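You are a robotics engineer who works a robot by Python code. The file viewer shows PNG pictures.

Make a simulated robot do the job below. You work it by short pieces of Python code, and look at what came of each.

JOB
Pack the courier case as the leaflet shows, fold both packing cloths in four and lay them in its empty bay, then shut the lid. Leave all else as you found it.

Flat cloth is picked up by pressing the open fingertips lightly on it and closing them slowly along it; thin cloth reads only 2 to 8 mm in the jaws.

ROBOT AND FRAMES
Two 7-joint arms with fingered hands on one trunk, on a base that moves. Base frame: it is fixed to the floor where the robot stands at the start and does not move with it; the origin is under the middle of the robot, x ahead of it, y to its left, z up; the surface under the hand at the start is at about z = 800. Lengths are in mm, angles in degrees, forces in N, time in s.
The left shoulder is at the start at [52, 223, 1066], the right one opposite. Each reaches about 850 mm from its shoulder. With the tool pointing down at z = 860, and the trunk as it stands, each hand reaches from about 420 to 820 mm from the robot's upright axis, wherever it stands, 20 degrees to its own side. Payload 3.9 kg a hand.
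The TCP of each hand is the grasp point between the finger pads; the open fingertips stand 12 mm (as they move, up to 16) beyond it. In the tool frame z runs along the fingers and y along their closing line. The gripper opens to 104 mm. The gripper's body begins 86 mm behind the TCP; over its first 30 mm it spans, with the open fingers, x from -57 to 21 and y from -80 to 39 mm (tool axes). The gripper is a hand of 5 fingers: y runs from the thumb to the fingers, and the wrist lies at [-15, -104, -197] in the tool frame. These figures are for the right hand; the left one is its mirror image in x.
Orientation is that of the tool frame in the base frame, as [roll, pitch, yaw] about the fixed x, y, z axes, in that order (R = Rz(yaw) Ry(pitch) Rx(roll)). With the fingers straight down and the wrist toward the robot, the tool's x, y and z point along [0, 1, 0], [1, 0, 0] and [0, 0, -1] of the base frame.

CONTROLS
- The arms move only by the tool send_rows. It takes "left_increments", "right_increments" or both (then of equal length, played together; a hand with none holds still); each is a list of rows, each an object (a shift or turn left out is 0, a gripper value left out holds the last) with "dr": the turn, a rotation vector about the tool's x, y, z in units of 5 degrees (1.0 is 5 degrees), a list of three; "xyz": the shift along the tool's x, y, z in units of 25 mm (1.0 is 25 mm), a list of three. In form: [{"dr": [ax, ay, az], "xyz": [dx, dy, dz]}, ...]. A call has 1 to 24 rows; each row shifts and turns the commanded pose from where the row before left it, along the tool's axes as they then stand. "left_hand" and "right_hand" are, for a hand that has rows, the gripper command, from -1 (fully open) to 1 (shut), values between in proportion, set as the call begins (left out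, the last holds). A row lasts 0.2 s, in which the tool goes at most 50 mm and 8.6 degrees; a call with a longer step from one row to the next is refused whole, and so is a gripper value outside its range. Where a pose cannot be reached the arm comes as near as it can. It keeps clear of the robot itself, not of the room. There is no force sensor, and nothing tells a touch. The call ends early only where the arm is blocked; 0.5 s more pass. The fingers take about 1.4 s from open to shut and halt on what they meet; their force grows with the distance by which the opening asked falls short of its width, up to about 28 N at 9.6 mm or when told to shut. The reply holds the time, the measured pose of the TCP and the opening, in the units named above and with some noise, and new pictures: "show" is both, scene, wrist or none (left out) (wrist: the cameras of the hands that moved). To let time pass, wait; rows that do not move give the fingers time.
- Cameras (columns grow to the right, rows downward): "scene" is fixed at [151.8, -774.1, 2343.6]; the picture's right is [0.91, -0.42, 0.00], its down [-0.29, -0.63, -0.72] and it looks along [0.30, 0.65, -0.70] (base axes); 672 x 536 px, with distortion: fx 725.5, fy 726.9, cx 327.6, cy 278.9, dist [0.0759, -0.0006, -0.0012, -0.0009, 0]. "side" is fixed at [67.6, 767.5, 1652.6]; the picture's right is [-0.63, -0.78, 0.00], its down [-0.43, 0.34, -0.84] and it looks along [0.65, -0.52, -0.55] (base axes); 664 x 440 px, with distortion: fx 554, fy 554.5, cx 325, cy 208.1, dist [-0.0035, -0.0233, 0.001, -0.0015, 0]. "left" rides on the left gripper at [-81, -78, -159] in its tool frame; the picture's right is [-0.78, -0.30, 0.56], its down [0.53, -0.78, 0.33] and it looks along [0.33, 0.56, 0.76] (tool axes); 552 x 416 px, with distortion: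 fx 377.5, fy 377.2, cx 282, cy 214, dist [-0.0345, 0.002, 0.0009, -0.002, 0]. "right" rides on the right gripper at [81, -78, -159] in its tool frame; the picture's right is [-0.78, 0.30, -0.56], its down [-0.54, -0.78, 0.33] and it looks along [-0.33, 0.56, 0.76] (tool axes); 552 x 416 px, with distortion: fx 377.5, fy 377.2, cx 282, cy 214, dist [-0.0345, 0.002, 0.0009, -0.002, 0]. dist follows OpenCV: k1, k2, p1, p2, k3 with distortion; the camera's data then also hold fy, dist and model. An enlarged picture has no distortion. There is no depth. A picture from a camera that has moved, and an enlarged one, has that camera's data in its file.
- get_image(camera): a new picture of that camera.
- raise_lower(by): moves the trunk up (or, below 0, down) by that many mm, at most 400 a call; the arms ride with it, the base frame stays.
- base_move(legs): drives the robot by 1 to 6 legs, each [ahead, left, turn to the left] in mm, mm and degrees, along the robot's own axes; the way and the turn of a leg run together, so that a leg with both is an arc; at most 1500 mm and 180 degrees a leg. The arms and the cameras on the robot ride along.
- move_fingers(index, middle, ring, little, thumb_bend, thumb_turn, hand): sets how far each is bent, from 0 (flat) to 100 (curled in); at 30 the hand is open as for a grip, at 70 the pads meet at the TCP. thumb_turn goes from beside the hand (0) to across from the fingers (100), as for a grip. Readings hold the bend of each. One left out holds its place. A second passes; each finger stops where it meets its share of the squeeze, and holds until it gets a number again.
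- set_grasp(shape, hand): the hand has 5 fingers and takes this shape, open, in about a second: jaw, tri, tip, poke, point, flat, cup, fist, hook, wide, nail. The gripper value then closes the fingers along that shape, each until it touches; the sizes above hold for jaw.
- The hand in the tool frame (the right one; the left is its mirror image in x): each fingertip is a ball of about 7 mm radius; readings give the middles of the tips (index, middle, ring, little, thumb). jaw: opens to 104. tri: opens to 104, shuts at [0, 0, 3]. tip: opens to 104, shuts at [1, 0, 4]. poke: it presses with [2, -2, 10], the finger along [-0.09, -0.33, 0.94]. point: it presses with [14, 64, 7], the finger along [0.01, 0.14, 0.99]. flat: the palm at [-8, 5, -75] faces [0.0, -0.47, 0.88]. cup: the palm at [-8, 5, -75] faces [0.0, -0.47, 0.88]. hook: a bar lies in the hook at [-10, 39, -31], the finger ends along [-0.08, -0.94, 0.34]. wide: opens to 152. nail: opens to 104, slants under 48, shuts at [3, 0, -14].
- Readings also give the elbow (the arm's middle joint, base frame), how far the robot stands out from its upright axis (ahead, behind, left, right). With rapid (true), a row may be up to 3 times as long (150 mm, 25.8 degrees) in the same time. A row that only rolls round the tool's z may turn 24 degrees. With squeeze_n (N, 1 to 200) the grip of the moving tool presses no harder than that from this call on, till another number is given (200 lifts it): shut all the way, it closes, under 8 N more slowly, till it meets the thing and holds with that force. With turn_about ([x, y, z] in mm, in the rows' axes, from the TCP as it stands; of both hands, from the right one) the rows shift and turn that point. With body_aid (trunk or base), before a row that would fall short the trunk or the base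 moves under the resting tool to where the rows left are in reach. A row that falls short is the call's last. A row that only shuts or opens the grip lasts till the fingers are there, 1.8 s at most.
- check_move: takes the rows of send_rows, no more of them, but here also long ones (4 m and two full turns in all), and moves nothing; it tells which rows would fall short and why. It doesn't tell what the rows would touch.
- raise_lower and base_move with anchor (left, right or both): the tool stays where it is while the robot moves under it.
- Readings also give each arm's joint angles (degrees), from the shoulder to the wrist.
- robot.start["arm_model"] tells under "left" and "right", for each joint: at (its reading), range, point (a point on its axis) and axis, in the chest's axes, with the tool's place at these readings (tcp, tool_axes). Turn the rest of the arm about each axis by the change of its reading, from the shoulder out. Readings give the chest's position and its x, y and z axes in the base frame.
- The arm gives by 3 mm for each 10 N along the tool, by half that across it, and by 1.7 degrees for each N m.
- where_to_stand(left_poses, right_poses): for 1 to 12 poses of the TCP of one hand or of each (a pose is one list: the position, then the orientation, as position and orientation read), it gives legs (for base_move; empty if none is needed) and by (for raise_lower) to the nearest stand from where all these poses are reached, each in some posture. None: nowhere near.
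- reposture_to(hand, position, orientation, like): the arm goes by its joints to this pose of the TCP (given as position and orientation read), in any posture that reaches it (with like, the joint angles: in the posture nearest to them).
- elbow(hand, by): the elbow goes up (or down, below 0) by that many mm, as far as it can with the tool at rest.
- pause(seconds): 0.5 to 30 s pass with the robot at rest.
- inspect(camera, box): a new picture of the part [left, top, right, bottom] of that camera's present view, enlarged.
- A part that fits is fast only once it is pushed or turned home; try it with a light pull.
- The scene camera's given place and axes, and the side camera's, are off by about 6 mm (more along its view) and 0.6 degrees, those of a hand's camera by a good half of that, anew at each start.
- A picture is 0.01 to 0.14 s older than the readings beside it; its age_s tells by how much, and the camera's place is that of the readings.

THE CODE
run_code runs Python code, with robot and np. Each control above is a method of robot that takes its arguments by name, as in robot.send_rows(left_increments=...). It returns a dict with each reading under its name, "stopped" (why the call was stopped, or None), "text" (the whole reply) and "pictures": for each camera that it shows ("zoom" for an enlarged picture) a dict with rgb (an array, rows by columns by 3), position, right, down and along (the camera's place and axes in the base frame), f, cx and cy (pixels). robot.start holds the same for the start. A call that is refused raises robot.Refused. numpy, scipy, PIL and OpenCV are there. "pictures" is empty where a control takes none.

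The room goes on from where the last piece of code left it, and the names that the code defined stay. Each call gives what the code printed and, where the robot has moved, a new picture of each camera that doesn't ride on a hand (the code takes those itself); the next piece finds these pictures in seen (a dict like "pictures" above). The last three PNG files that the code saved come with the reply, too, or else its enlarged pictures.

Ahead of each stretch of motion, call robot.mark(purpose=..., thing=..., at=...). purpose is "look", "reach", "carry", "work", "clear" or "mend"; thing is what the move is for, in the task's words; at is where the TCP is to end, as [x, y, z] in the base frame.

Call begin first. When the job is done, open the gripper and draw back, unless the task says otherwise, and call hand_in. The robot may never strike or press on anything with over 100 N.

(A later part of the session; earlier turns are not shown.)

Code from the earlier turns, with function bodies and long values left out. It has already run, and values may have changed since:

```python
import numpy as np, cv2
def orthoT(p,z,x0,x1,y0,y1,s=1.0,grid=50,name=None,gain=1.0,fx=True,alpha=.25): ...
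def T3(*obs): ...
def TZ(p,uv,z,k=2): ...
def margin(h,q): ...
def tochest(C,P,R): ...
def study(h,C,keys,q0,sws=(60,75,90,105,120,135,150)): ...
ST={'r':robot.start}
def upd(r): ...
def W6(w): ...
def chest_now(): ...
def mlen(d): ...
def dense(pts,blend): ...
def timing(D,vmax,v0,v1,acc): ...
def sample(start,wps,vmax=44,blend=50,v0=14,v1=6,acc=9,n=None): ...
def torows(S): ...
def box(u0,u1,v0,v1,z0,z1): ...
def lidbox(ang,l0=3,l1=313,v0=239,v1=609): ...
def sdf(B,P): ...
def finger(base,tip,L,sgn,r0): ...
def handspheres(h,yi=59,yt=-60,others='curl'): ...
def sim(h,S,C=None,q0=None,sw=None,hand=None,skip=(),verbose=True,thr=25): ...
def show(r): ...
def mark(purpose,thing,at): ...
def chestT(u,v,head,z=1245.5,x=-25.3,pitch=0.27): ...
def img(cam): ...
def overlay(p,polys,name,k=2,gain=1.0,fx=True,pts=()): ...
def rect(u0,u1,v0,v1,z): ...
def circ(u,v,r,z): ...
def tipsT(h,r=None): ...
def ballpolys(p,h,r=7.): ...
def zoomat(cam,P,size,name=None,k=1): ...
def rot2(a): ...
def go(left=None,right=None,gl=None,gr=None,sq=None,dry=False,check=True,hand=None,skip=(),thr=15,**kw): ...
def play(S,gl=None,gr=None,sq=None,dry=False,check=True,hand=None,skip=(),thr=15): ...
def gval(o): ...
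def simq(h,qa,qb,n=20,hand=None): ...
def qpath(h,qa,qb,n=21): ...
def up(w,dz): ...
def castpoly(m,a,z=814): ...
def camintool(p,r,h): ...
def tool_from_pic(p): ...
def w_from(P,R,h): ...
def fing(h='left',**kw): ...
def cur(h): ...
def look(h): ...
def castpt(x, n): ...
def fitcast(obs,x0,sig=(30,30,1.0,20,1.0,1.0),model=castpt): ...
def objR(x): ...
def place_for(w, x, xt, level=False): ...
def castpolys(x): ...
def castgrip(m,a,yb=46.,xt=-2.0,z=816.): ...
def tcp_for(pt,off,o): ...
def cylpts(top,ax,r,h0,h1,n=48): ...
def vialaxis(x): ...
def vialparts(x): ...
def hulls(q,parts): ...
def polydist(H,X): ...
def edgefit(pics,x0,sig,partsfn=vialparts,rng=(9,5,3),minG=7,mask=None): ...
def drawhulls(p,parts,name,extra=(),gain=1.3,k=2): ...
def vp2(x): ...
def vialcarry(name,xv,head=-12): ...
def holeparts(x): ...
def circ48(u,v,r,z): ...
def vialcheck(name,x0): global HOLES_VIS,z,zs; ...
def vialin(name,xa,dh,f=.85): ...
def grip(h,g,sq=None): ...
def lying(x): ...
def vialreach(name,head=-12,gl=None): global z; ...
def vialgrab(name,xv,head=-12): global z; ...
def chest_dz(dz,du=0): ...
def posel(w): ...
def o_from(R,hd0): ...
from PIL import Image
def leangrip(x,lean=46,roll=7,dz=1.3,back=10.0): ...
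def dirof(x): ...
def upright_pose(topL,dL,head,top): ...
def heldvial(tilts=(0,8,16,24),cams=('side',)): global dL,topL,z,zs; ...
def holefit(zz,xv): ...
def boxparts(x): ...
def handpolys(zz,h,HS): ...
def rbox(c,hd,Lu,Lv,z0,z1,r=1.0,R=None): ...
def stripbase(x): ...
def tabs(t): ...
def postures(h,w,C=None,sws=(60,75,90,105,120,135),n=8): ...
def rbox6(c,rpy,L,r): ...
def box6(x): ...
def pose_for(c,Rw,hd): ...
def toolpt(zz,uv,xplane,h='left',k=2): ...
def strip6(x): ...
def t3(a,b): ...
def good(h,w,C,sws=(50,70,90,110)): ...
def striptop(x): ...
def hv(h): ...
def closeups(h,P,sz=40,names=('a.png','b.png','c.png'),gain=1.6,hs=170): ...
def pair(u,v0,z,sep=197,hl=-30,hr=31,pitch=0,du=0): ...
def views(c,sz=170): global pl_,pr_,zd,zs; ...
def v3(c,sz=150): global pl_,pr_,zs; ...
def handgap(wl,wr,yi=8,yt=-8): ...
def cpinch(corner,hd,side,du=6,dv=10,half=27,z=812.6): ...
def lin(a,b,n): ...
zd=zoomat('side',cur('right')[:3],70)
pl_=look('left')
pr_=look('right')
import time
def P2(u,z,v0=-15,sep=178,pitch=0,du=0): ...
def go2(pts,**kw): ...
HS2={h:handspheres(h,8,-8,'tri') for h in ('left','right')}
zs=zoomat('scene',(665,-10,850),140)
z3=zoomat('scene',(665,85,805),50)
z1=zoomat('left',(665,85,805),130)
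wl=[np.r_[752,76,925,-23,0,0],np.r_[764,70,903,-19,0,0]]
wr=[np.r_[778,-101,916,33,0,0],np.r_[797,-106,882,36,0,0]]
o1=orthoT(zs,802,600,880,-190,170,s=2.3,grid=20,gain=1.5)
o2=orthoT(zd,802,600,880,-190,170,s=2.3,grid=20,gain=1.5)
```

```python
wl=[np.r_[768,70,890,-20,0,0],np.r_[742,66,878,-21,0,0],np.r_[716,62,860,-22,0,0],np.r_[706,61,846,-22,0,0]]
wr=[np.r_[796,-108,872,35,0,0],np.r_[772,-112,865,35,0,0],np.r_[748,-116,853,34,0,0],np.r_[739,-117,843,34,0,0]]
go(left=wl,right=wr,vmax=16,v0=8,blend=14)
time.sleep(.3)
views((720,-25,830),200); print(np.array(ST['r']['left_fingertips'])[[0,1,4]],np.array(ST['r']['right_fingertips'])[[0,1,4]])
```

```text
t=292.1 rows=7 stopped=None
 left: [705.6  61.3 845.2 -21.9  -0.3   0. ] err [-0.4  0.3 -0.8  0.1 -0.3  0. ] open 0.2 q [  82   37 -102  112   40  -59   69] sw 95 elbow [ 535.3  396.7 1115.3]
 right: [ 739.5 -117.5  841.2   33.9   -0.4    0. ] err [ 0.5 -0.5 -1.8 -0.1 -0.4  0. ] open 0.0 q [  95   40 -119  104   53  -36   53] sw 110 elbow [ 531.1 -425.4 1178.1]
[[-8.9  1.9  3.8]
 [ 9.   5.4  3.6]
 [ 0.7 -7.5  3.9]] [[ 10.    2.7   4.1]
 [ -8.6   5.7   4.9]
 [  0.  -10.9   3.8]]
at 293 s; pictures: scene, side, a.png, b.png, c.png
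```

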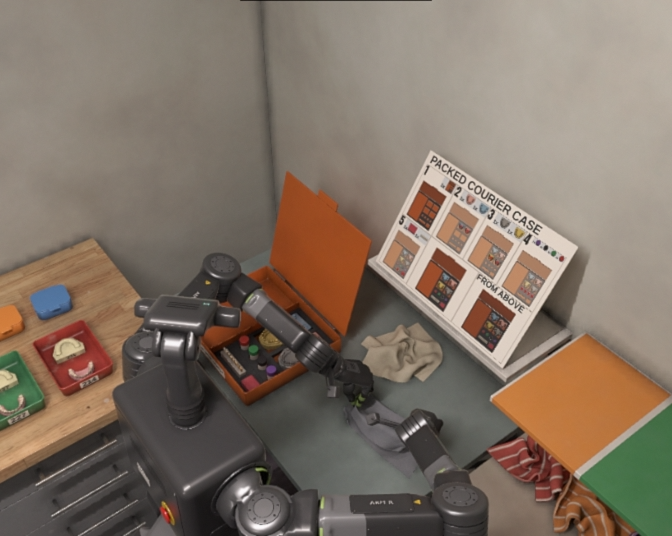

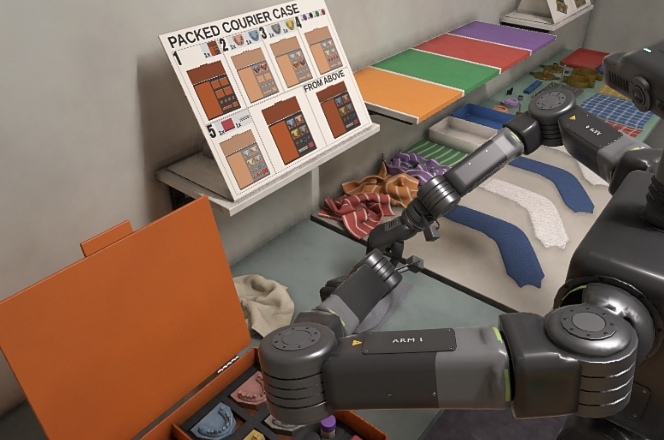

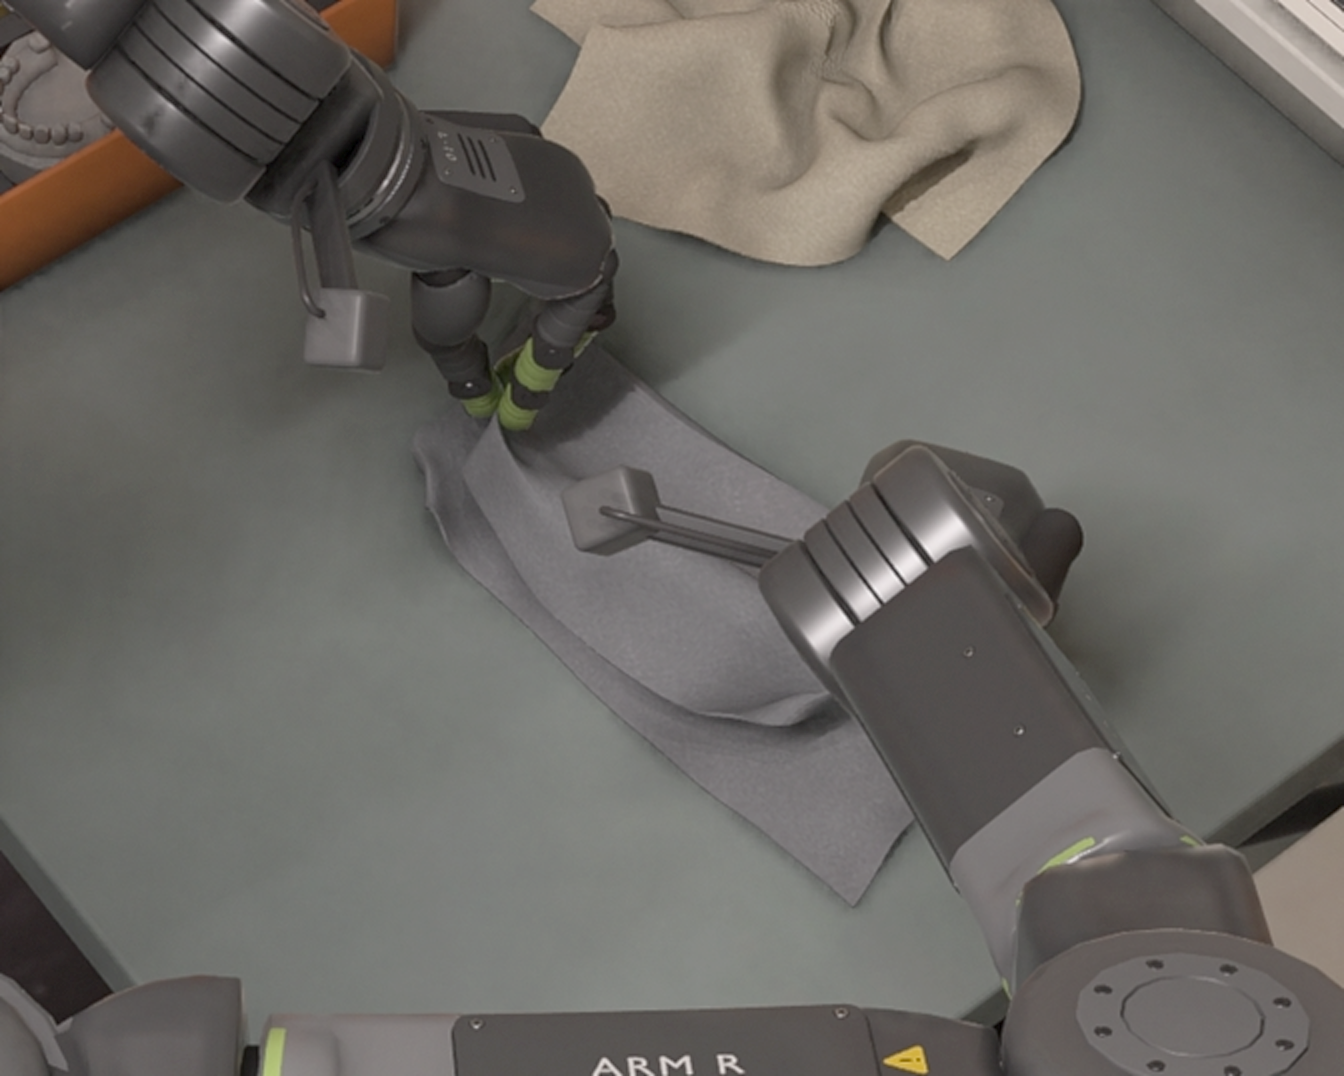

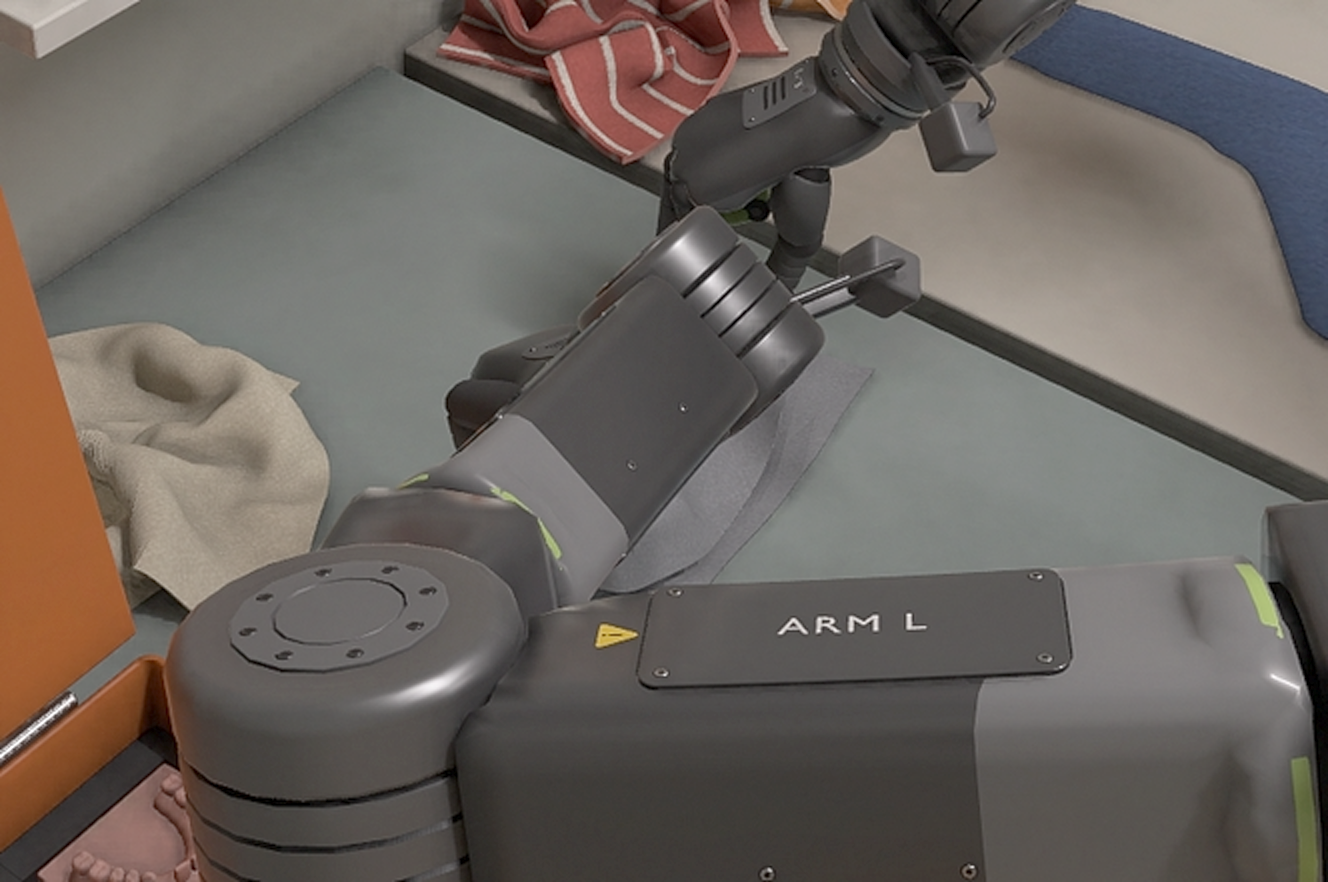

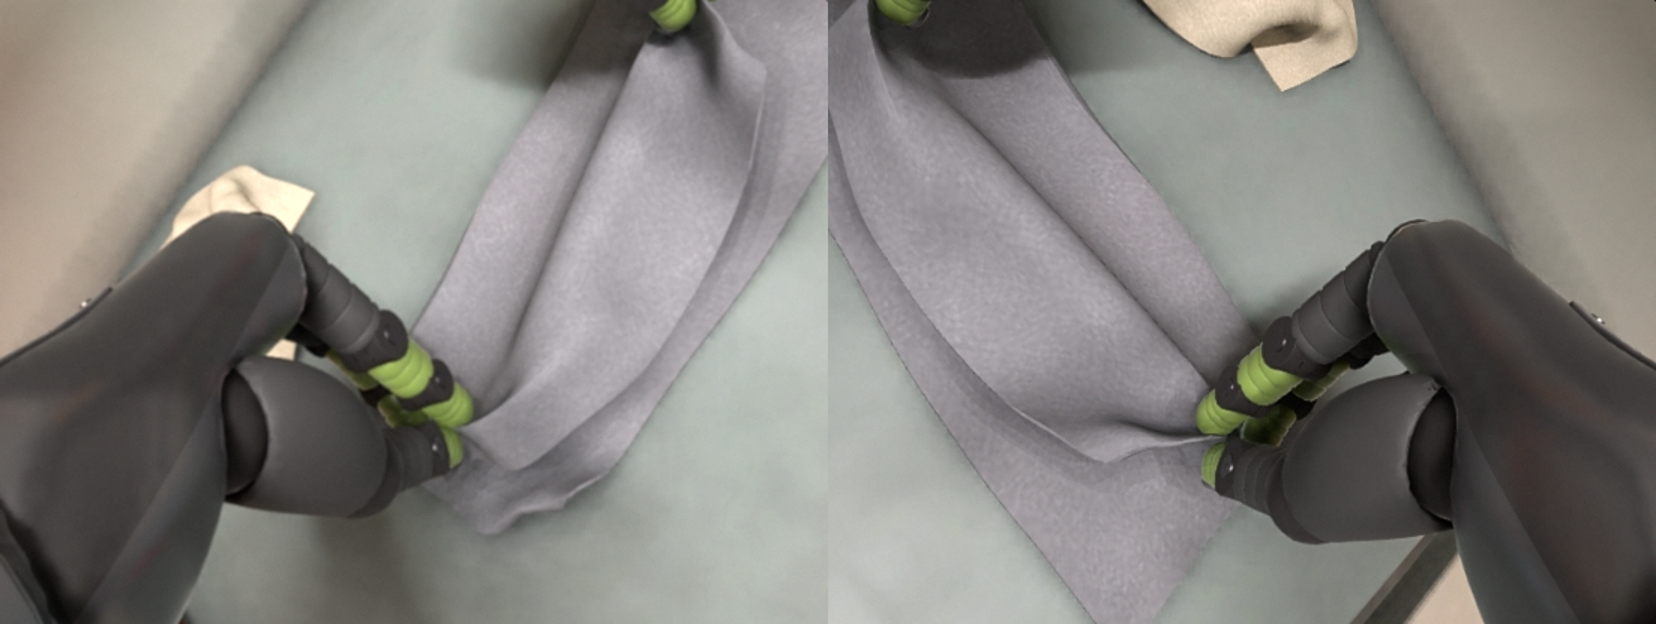

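```python
for uv in [(600,348),(700,430),(825,505)]: print('fold',uv,TZ(zs,uv,808))
for z in (802,812,822):
    o=[orthoT(p,z,640,830,-180,120,s=1.8,grid=20,gain=1.5) for p in (pl_,pr_,zs)]
    globals()['row%d'%z]=np.hstack(o)
Image.fromarray(np.vstack([row802,row812,row822])).save('a.png')
print('right hem kink',T3((pr_,((1105-828)/1.5,462/1.5),1),(pl_,(765/1.5,72/1.5),1),(zs,(790,724),2)))
print('left hem kink',T3((pl_,(520/1.5,470/1.5),1),(zs,(463,475),2)))
```

```text
fold (600, 348) [765.8  75.8 808. ]
fold (700, 430) [771.7  22.8 808. ]
fold (825, 505) [787.1 -31.9 808. ]
right hem kink (array([ 703. , -103.5,  823.3]), [[3.5, -0.4], [-3.6, -1.3], [-3.7, 2.9]])
left hem kink (array([683. ,  56.5, 816.2]), [[0.2, 0.2], [0.1, -0.1]])
at 293 s; pictures: a.png
```

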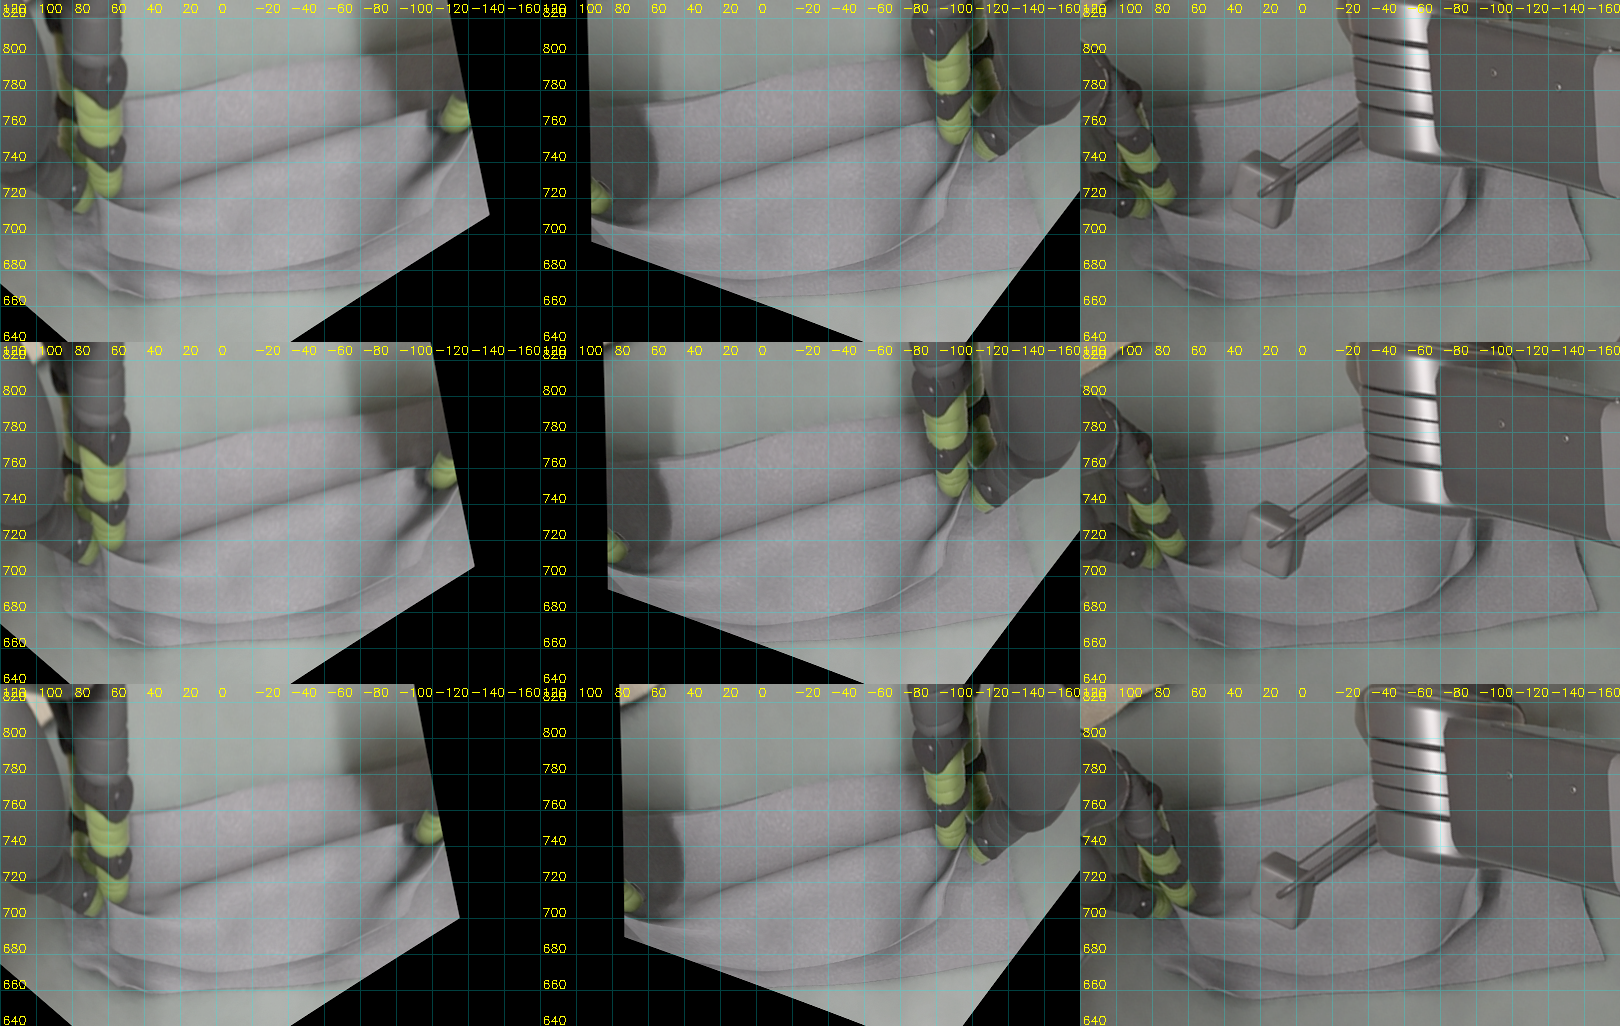

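```python
wl=[np.r_[703,60.5,830,-21,-1,0],np.r_[703,60,814.2,-21,-1,0]]
wr=[np.r_[732,-118,830,37,-1,0],np.r_[731,-119,814.2,39,-1,0]]
go(left=wl,right=wr,vmax=12,v0=8,v1=3,acc=4,blend=8)
v3((720,-25,810),170)
```

```text
t=298.2 rows=4 stopped=None
 left: [704.1  59.  815.2 -20.8  -1.   -0.2] err [ 1.1 -1.   1.   0.2  0.  -0.2] open 0.2 q [  79   35 -104  110   36  -58   72] sw 95 elbow [ 535.2  388.2 1102.2]
 right: [ 730.8 -117.5  815.8   38.8   -0.7    0.1] err [-0.2  1.5  1.6 -0.2  0.3  0.1] open 0.0 q [  93   39 -120  102   53  -31   49] sw 111 elbow [ 534.4 -424.  1165.1]
at 299 s; pictures: scene, side, a.png, b.png, c.png
```

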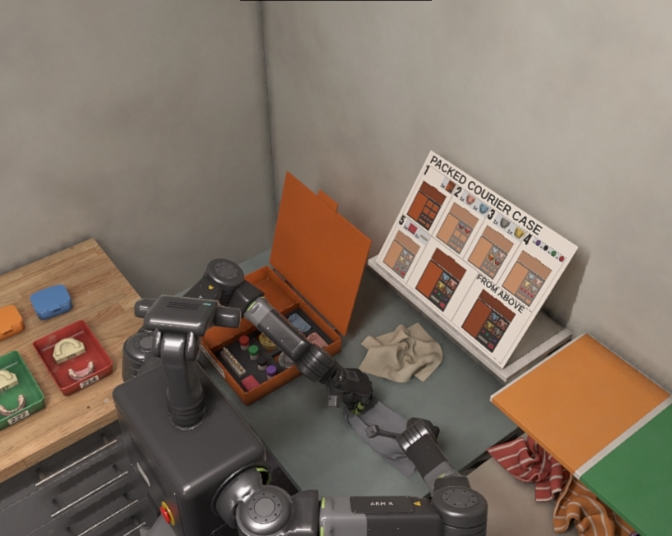

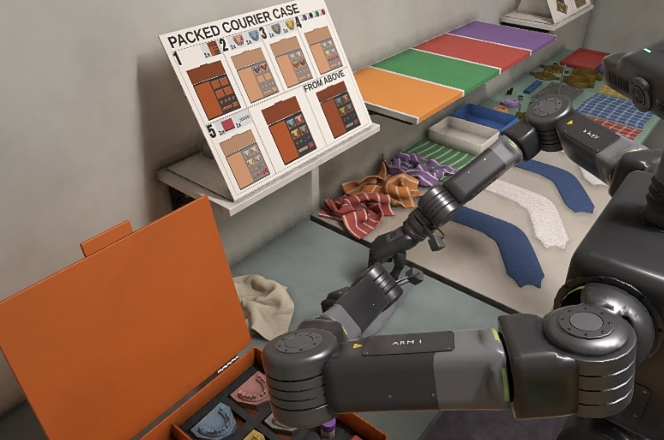

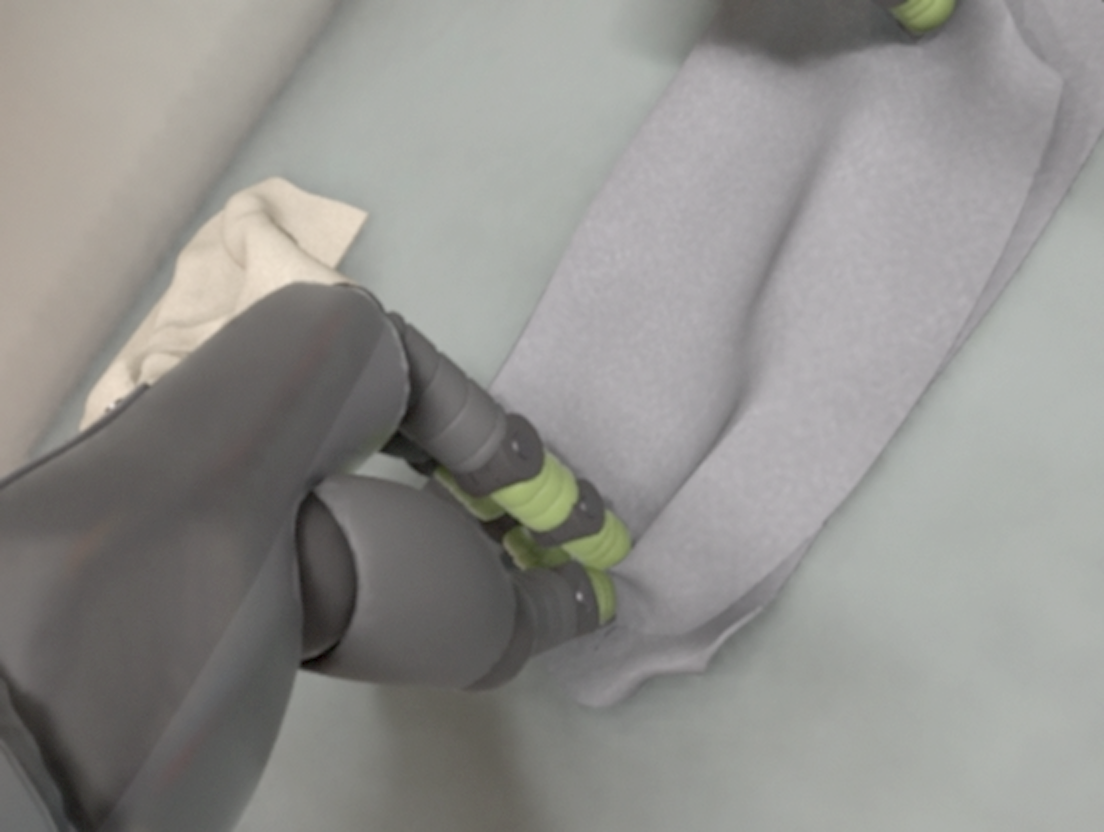

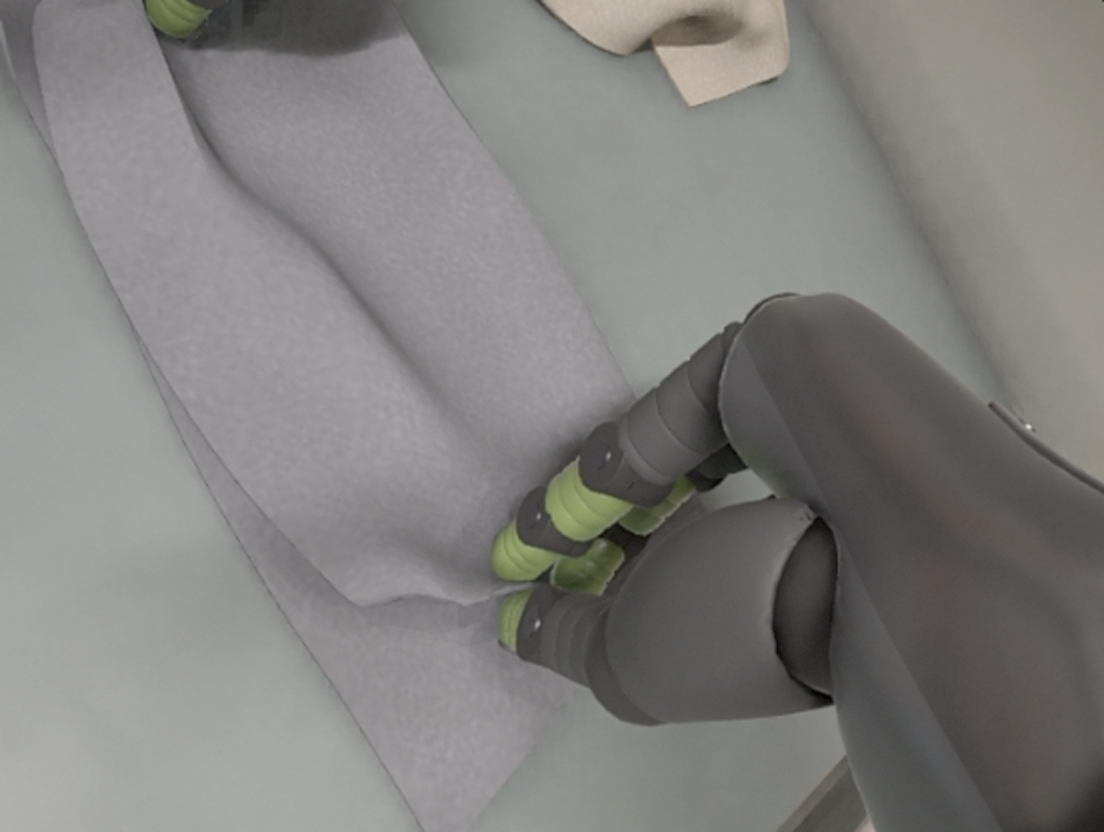

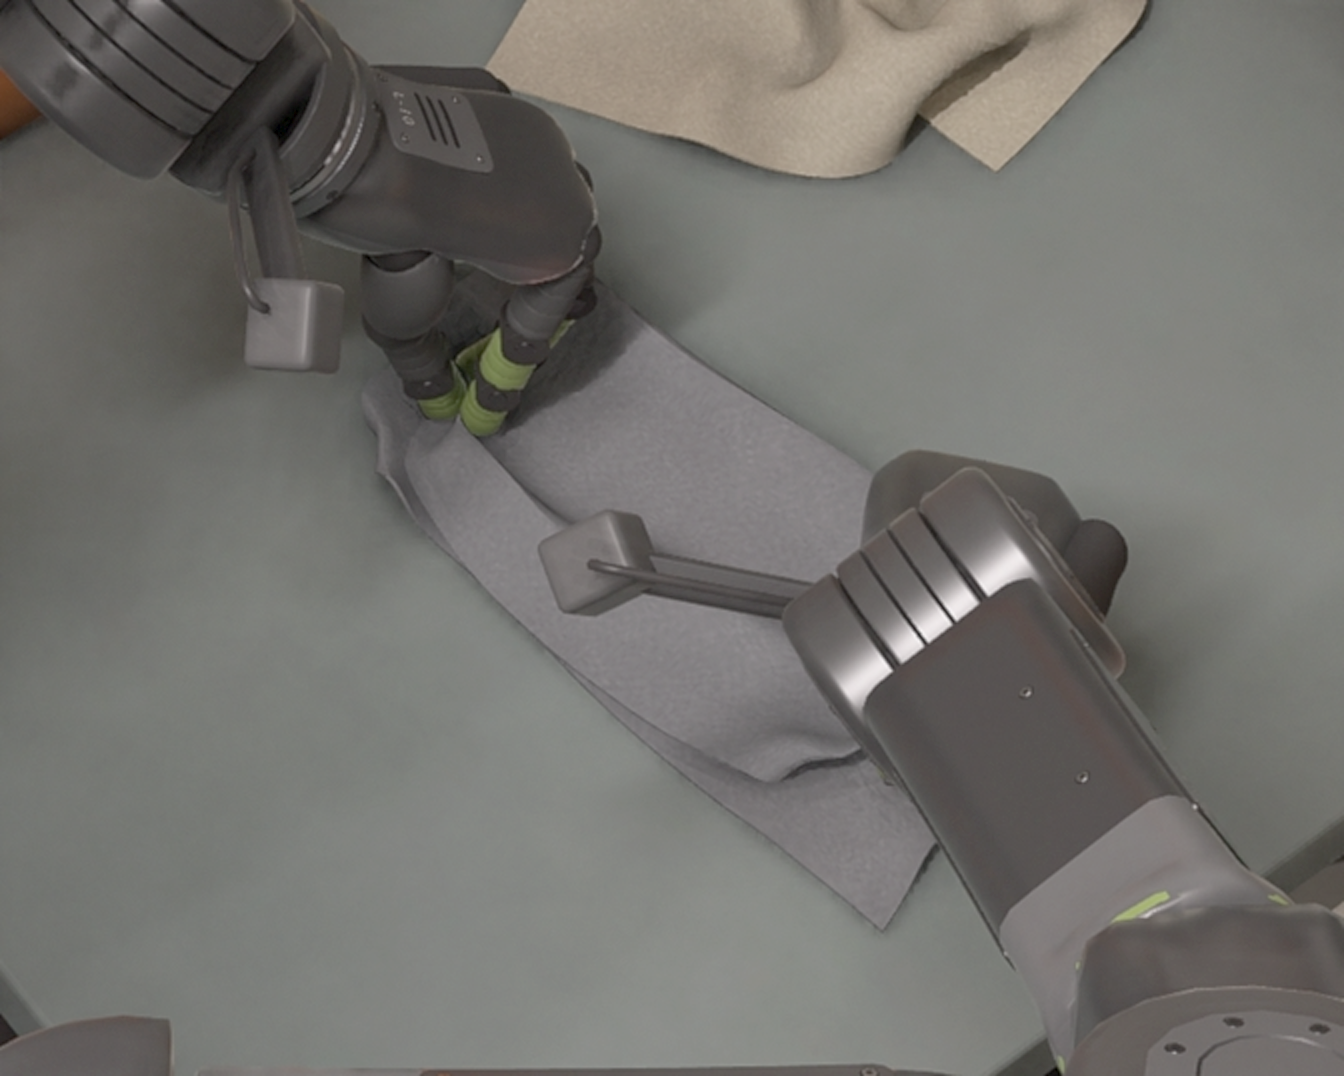

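```python
cl,cr=cur('left'),cur('right')
def hvec(h): return np.array([np.cos(np.radians(h)),np.sin(np.radians(h)),0,0,0,0])
tl=cl-15*hvec(-21)+[0,0,0,0,.6,0]; tr=cr-22*hvec(39)+[0,0,0,0,.6,0]
Sl=np.vstack([lin(cl,tl,5),tl,tl]); Sr=lin(cr,tr,7)
play({'left':Sl,'right':Sr},gl=gval(32),gr=gval(46))
v3((720,-25,810),170)
```

```text
t=300.4 rows=7 stopped=None
 left: [689.   65.2 814.5 -20.9  -0.3   0.2] err [-0.2  0.  -0.7 -0.1 -0.   0.3] open 27.9 q [  78   37 -104  113   33  -60   74] sw 95 elbow [ 524.7  398.5 1101. ]
 right: [ 714.4 -132.1  815.    39.3   -0.    -0.2] err [-0.1  0.6 -0.1  0.4  0.1 -0.3] open 45.5 q [  92   44 -120  107   48  -32   50] sw 110 elbow [ 516.7 -441.  1162.5]
at 301 s; pictures: scene, side, a.png, b.png, c.png
```

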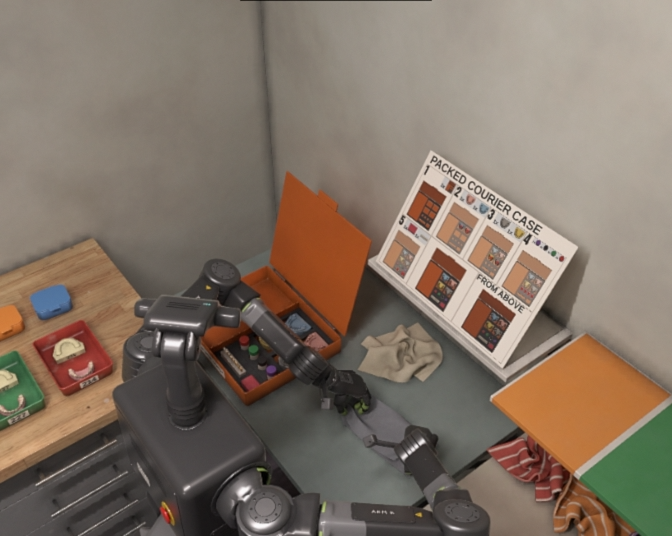

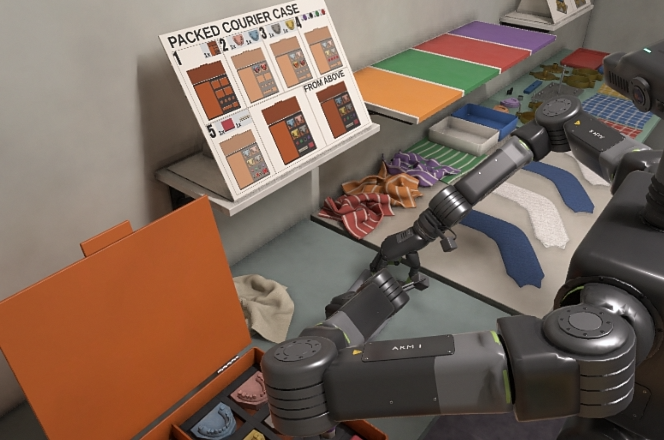

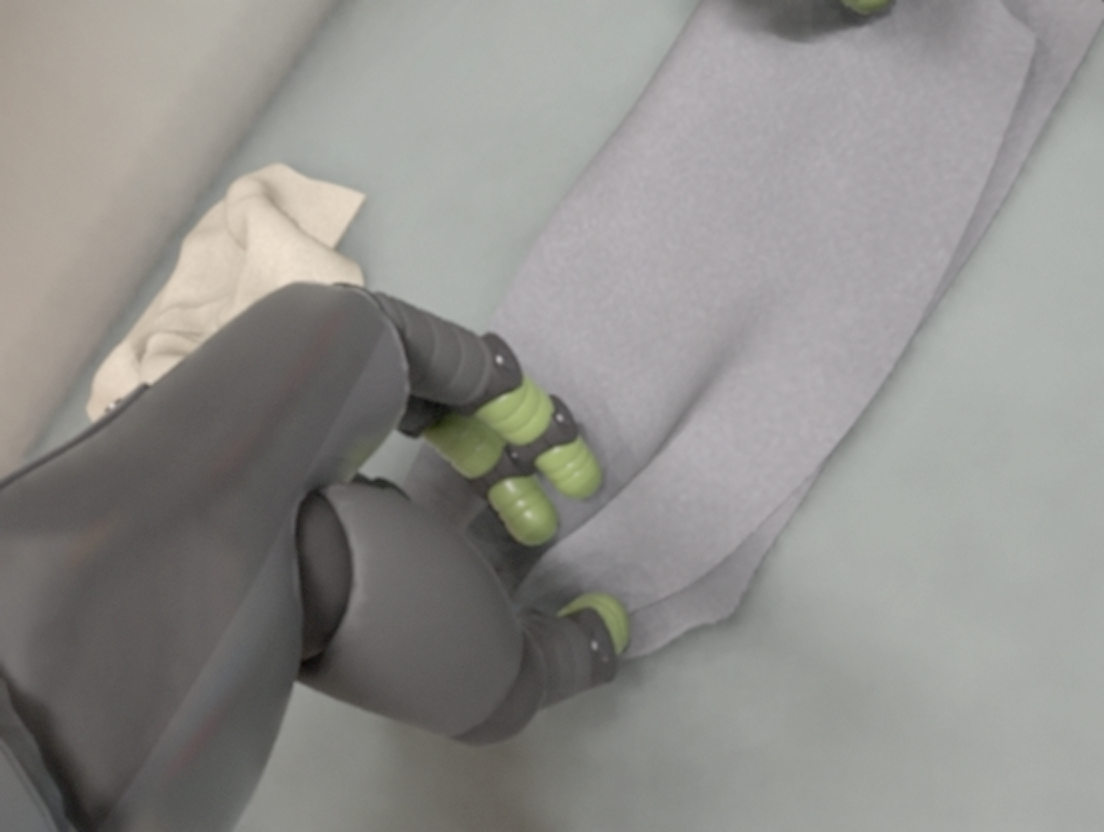

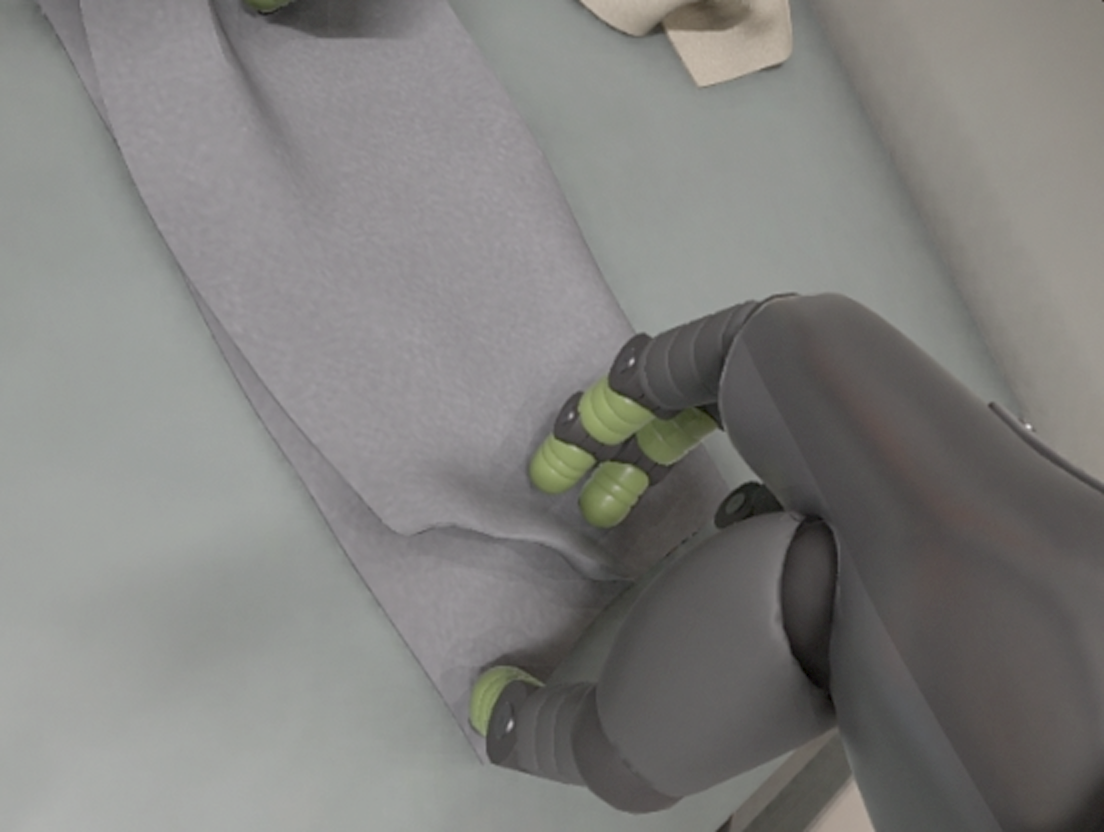

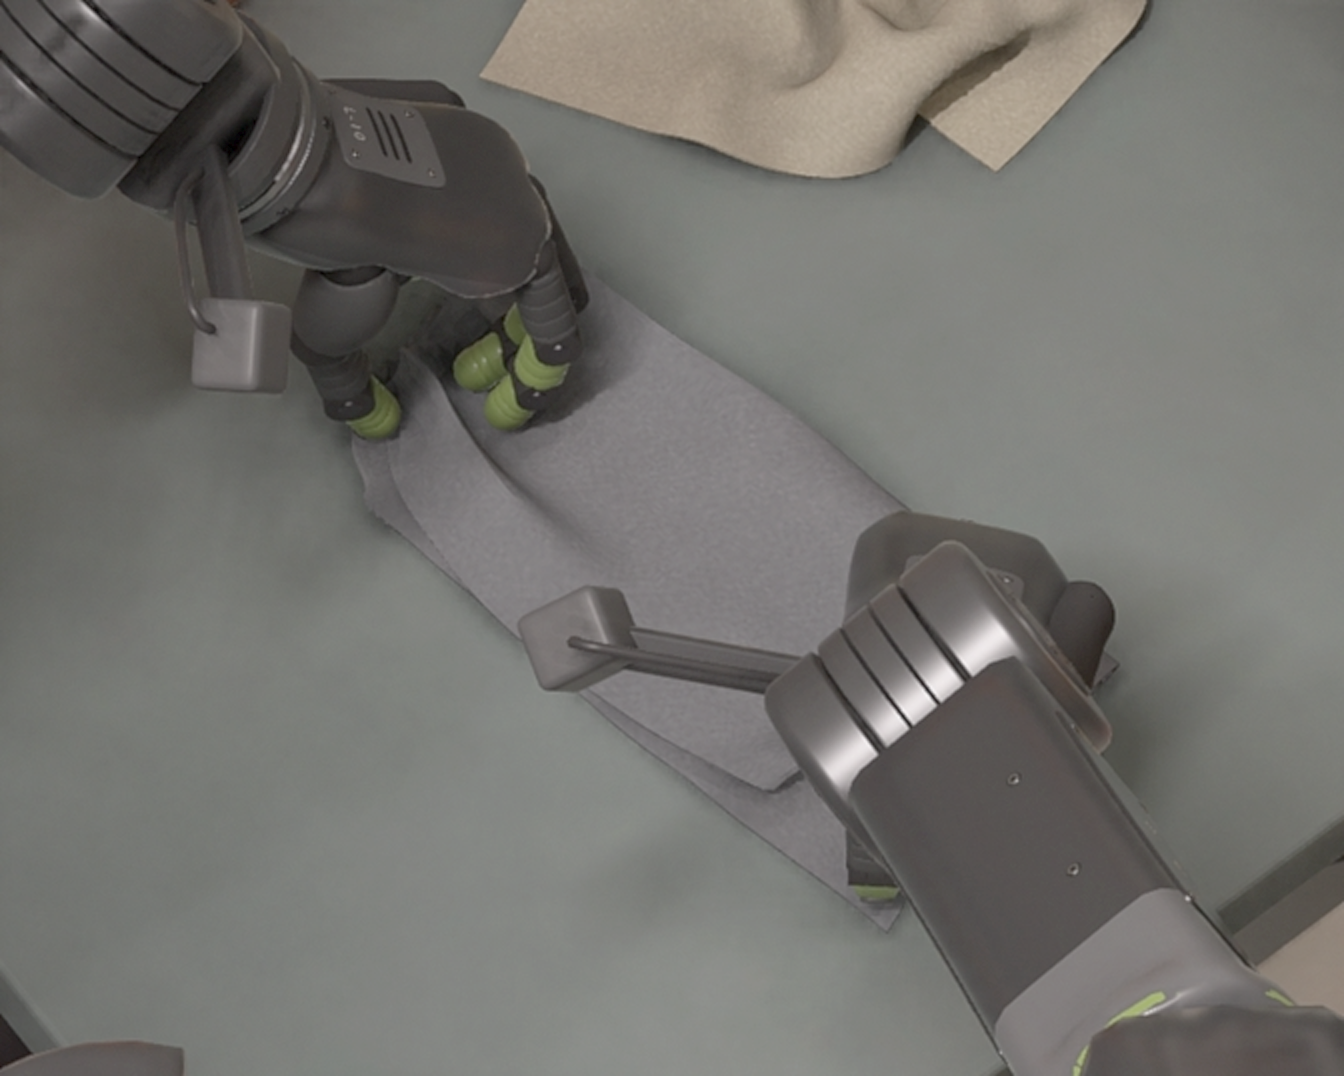

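```python
z2=zoomat('right',(712,-125,808),220); drawhulls(z2,[],'a.png',gain=1.7)
z1=zoomat('left',(700,-100,808),120); drawhulls(z1,[],'b.png',gain=1.7)
o1=orthoT(pl_,805,640,830,-180,120,s=2.7,grid=20,gain=1.5); o2=orthoT(pr_,805,640,830,-180,120,s=2.7,grid=20,gain=1.5)
Image.fromarray(np.hstack([o1,o2])).save('c.png')
```

```text
at 301 s; pictures: a.png, b.png, c.png
```

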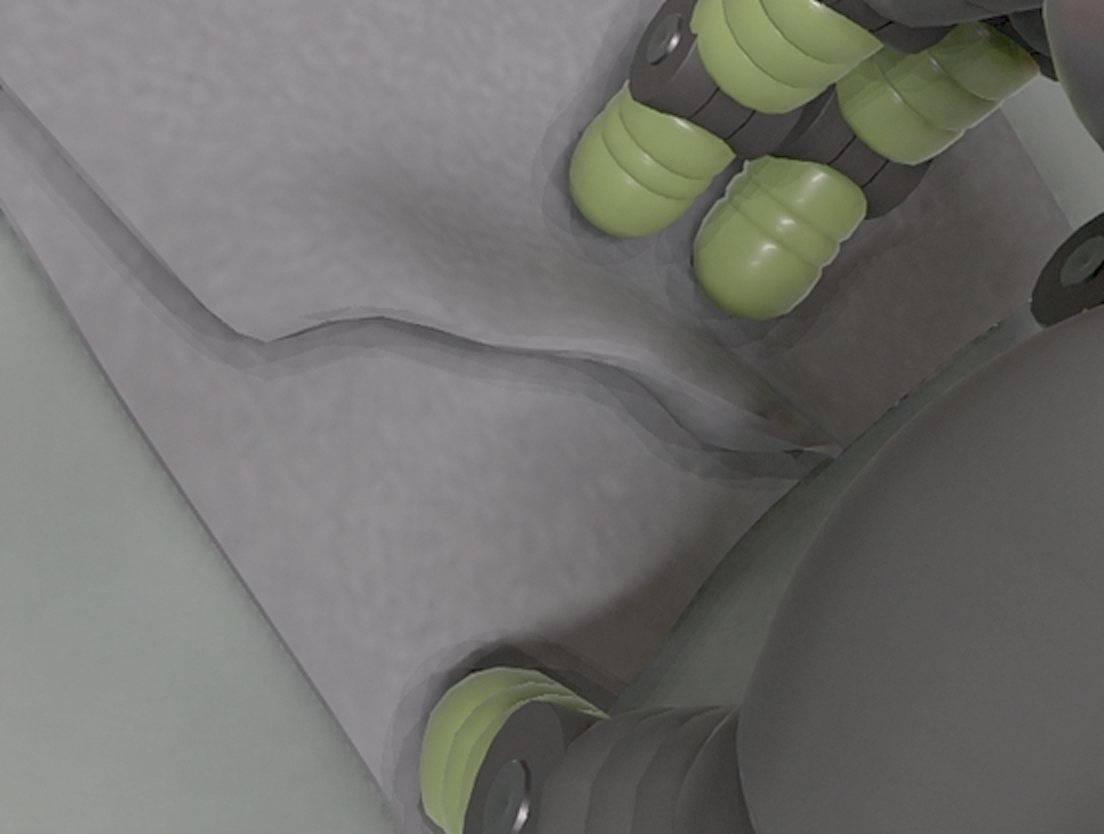

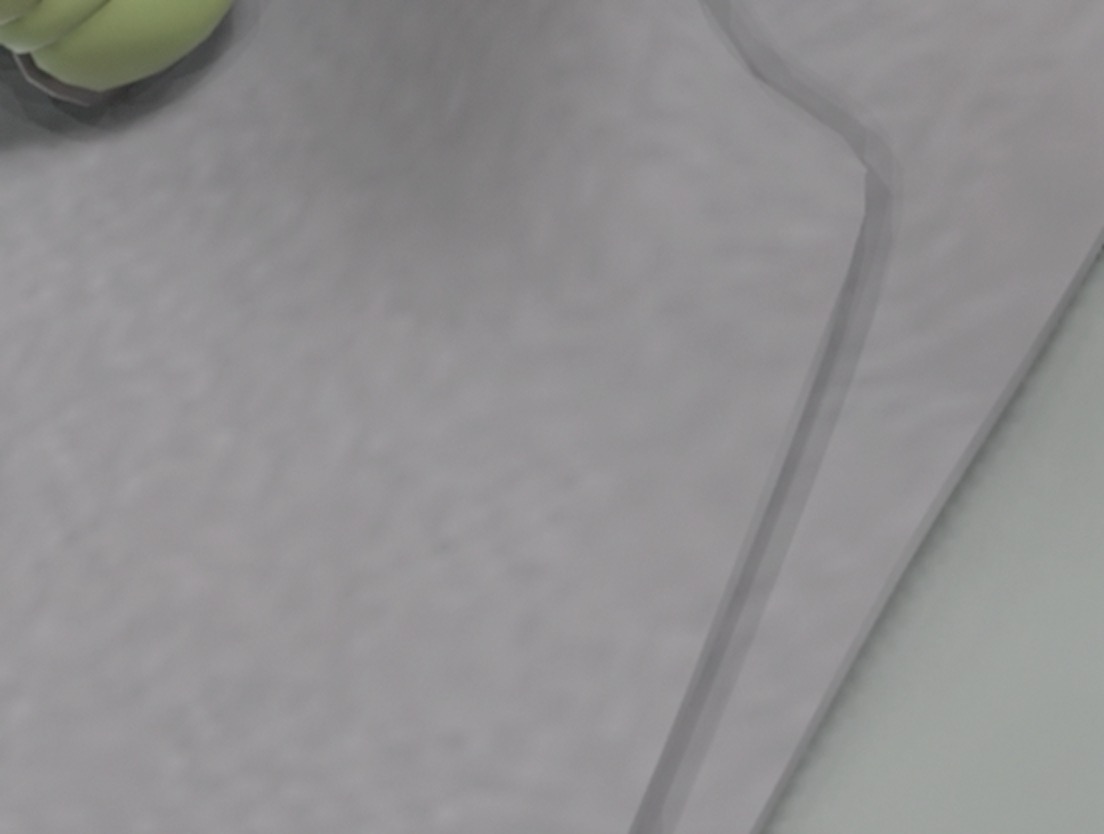

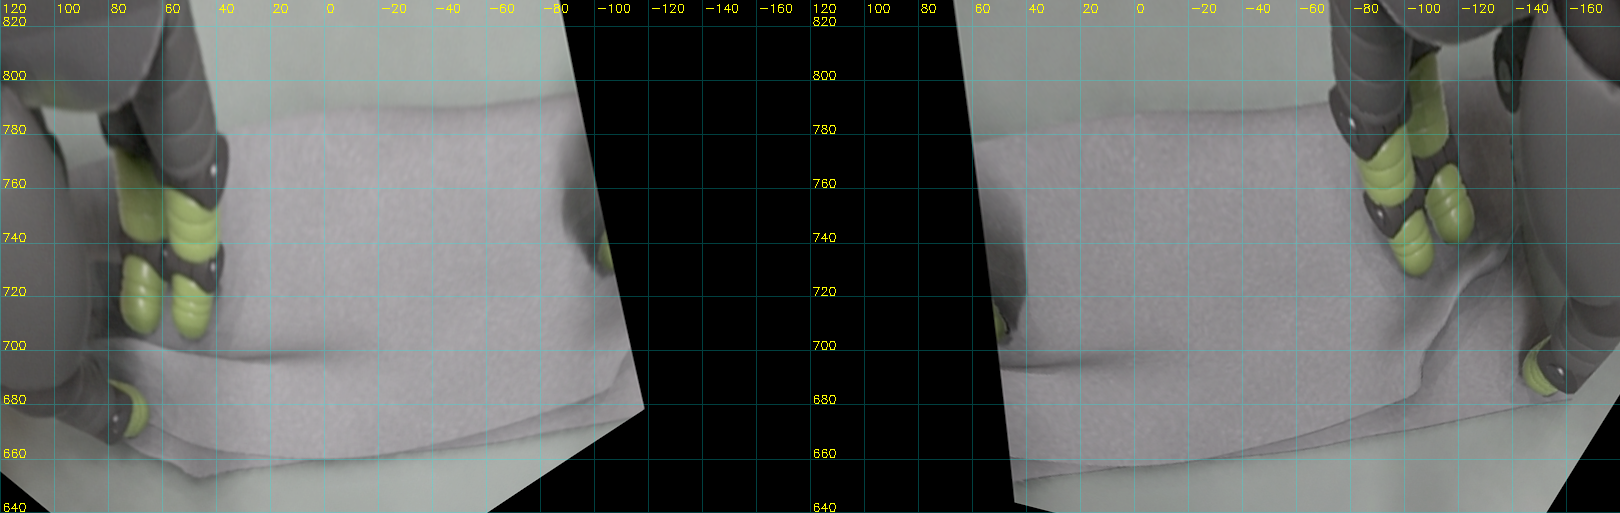

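```python
cr=cur('right'); mark('mend','grey packing cloth, tucked corner',cr+22*hvec(39))
tr=cr+23*hvec(39)
play({'right':np.vstack([lin(cr,tr,8),tr])},gr=1)
time.sleep(.3)
print(np.array(ST['r']['right_fingertips'])[[0,1,4]])
z2=zoomat('right',(730,-120,808),220); drawhulls(z2,[],'a.png',gain=1.7)
z1=zoomat('left',(715,-100,808),120); drawhulls(z1,[],'b.png',gain=1.7)
zs=zoomat('scene',(715,-120,810),70); drawhulls(zs,[],'c.png',gain=1.7)
```

```text
t=302.9 rows=9 stopped=None
 right: [ 733.6 -116.9  814.9   39.2   -0.1   -0.2] err [ 2.4  0.5 -0.4 -0.2  0.1 -0. ] open 0.2 q [  92   40 -120  103   52  -31   48] sw 111 elbow [ 529.2 -421.1 1161.8]
[[  9.9   3.4   4. ]
 [ -8.3   6.1   4.9]
 [ -0.2 -10.9   4.1]]
at 303 s; pictures: scene, side, a.png, b.png, c.png
```

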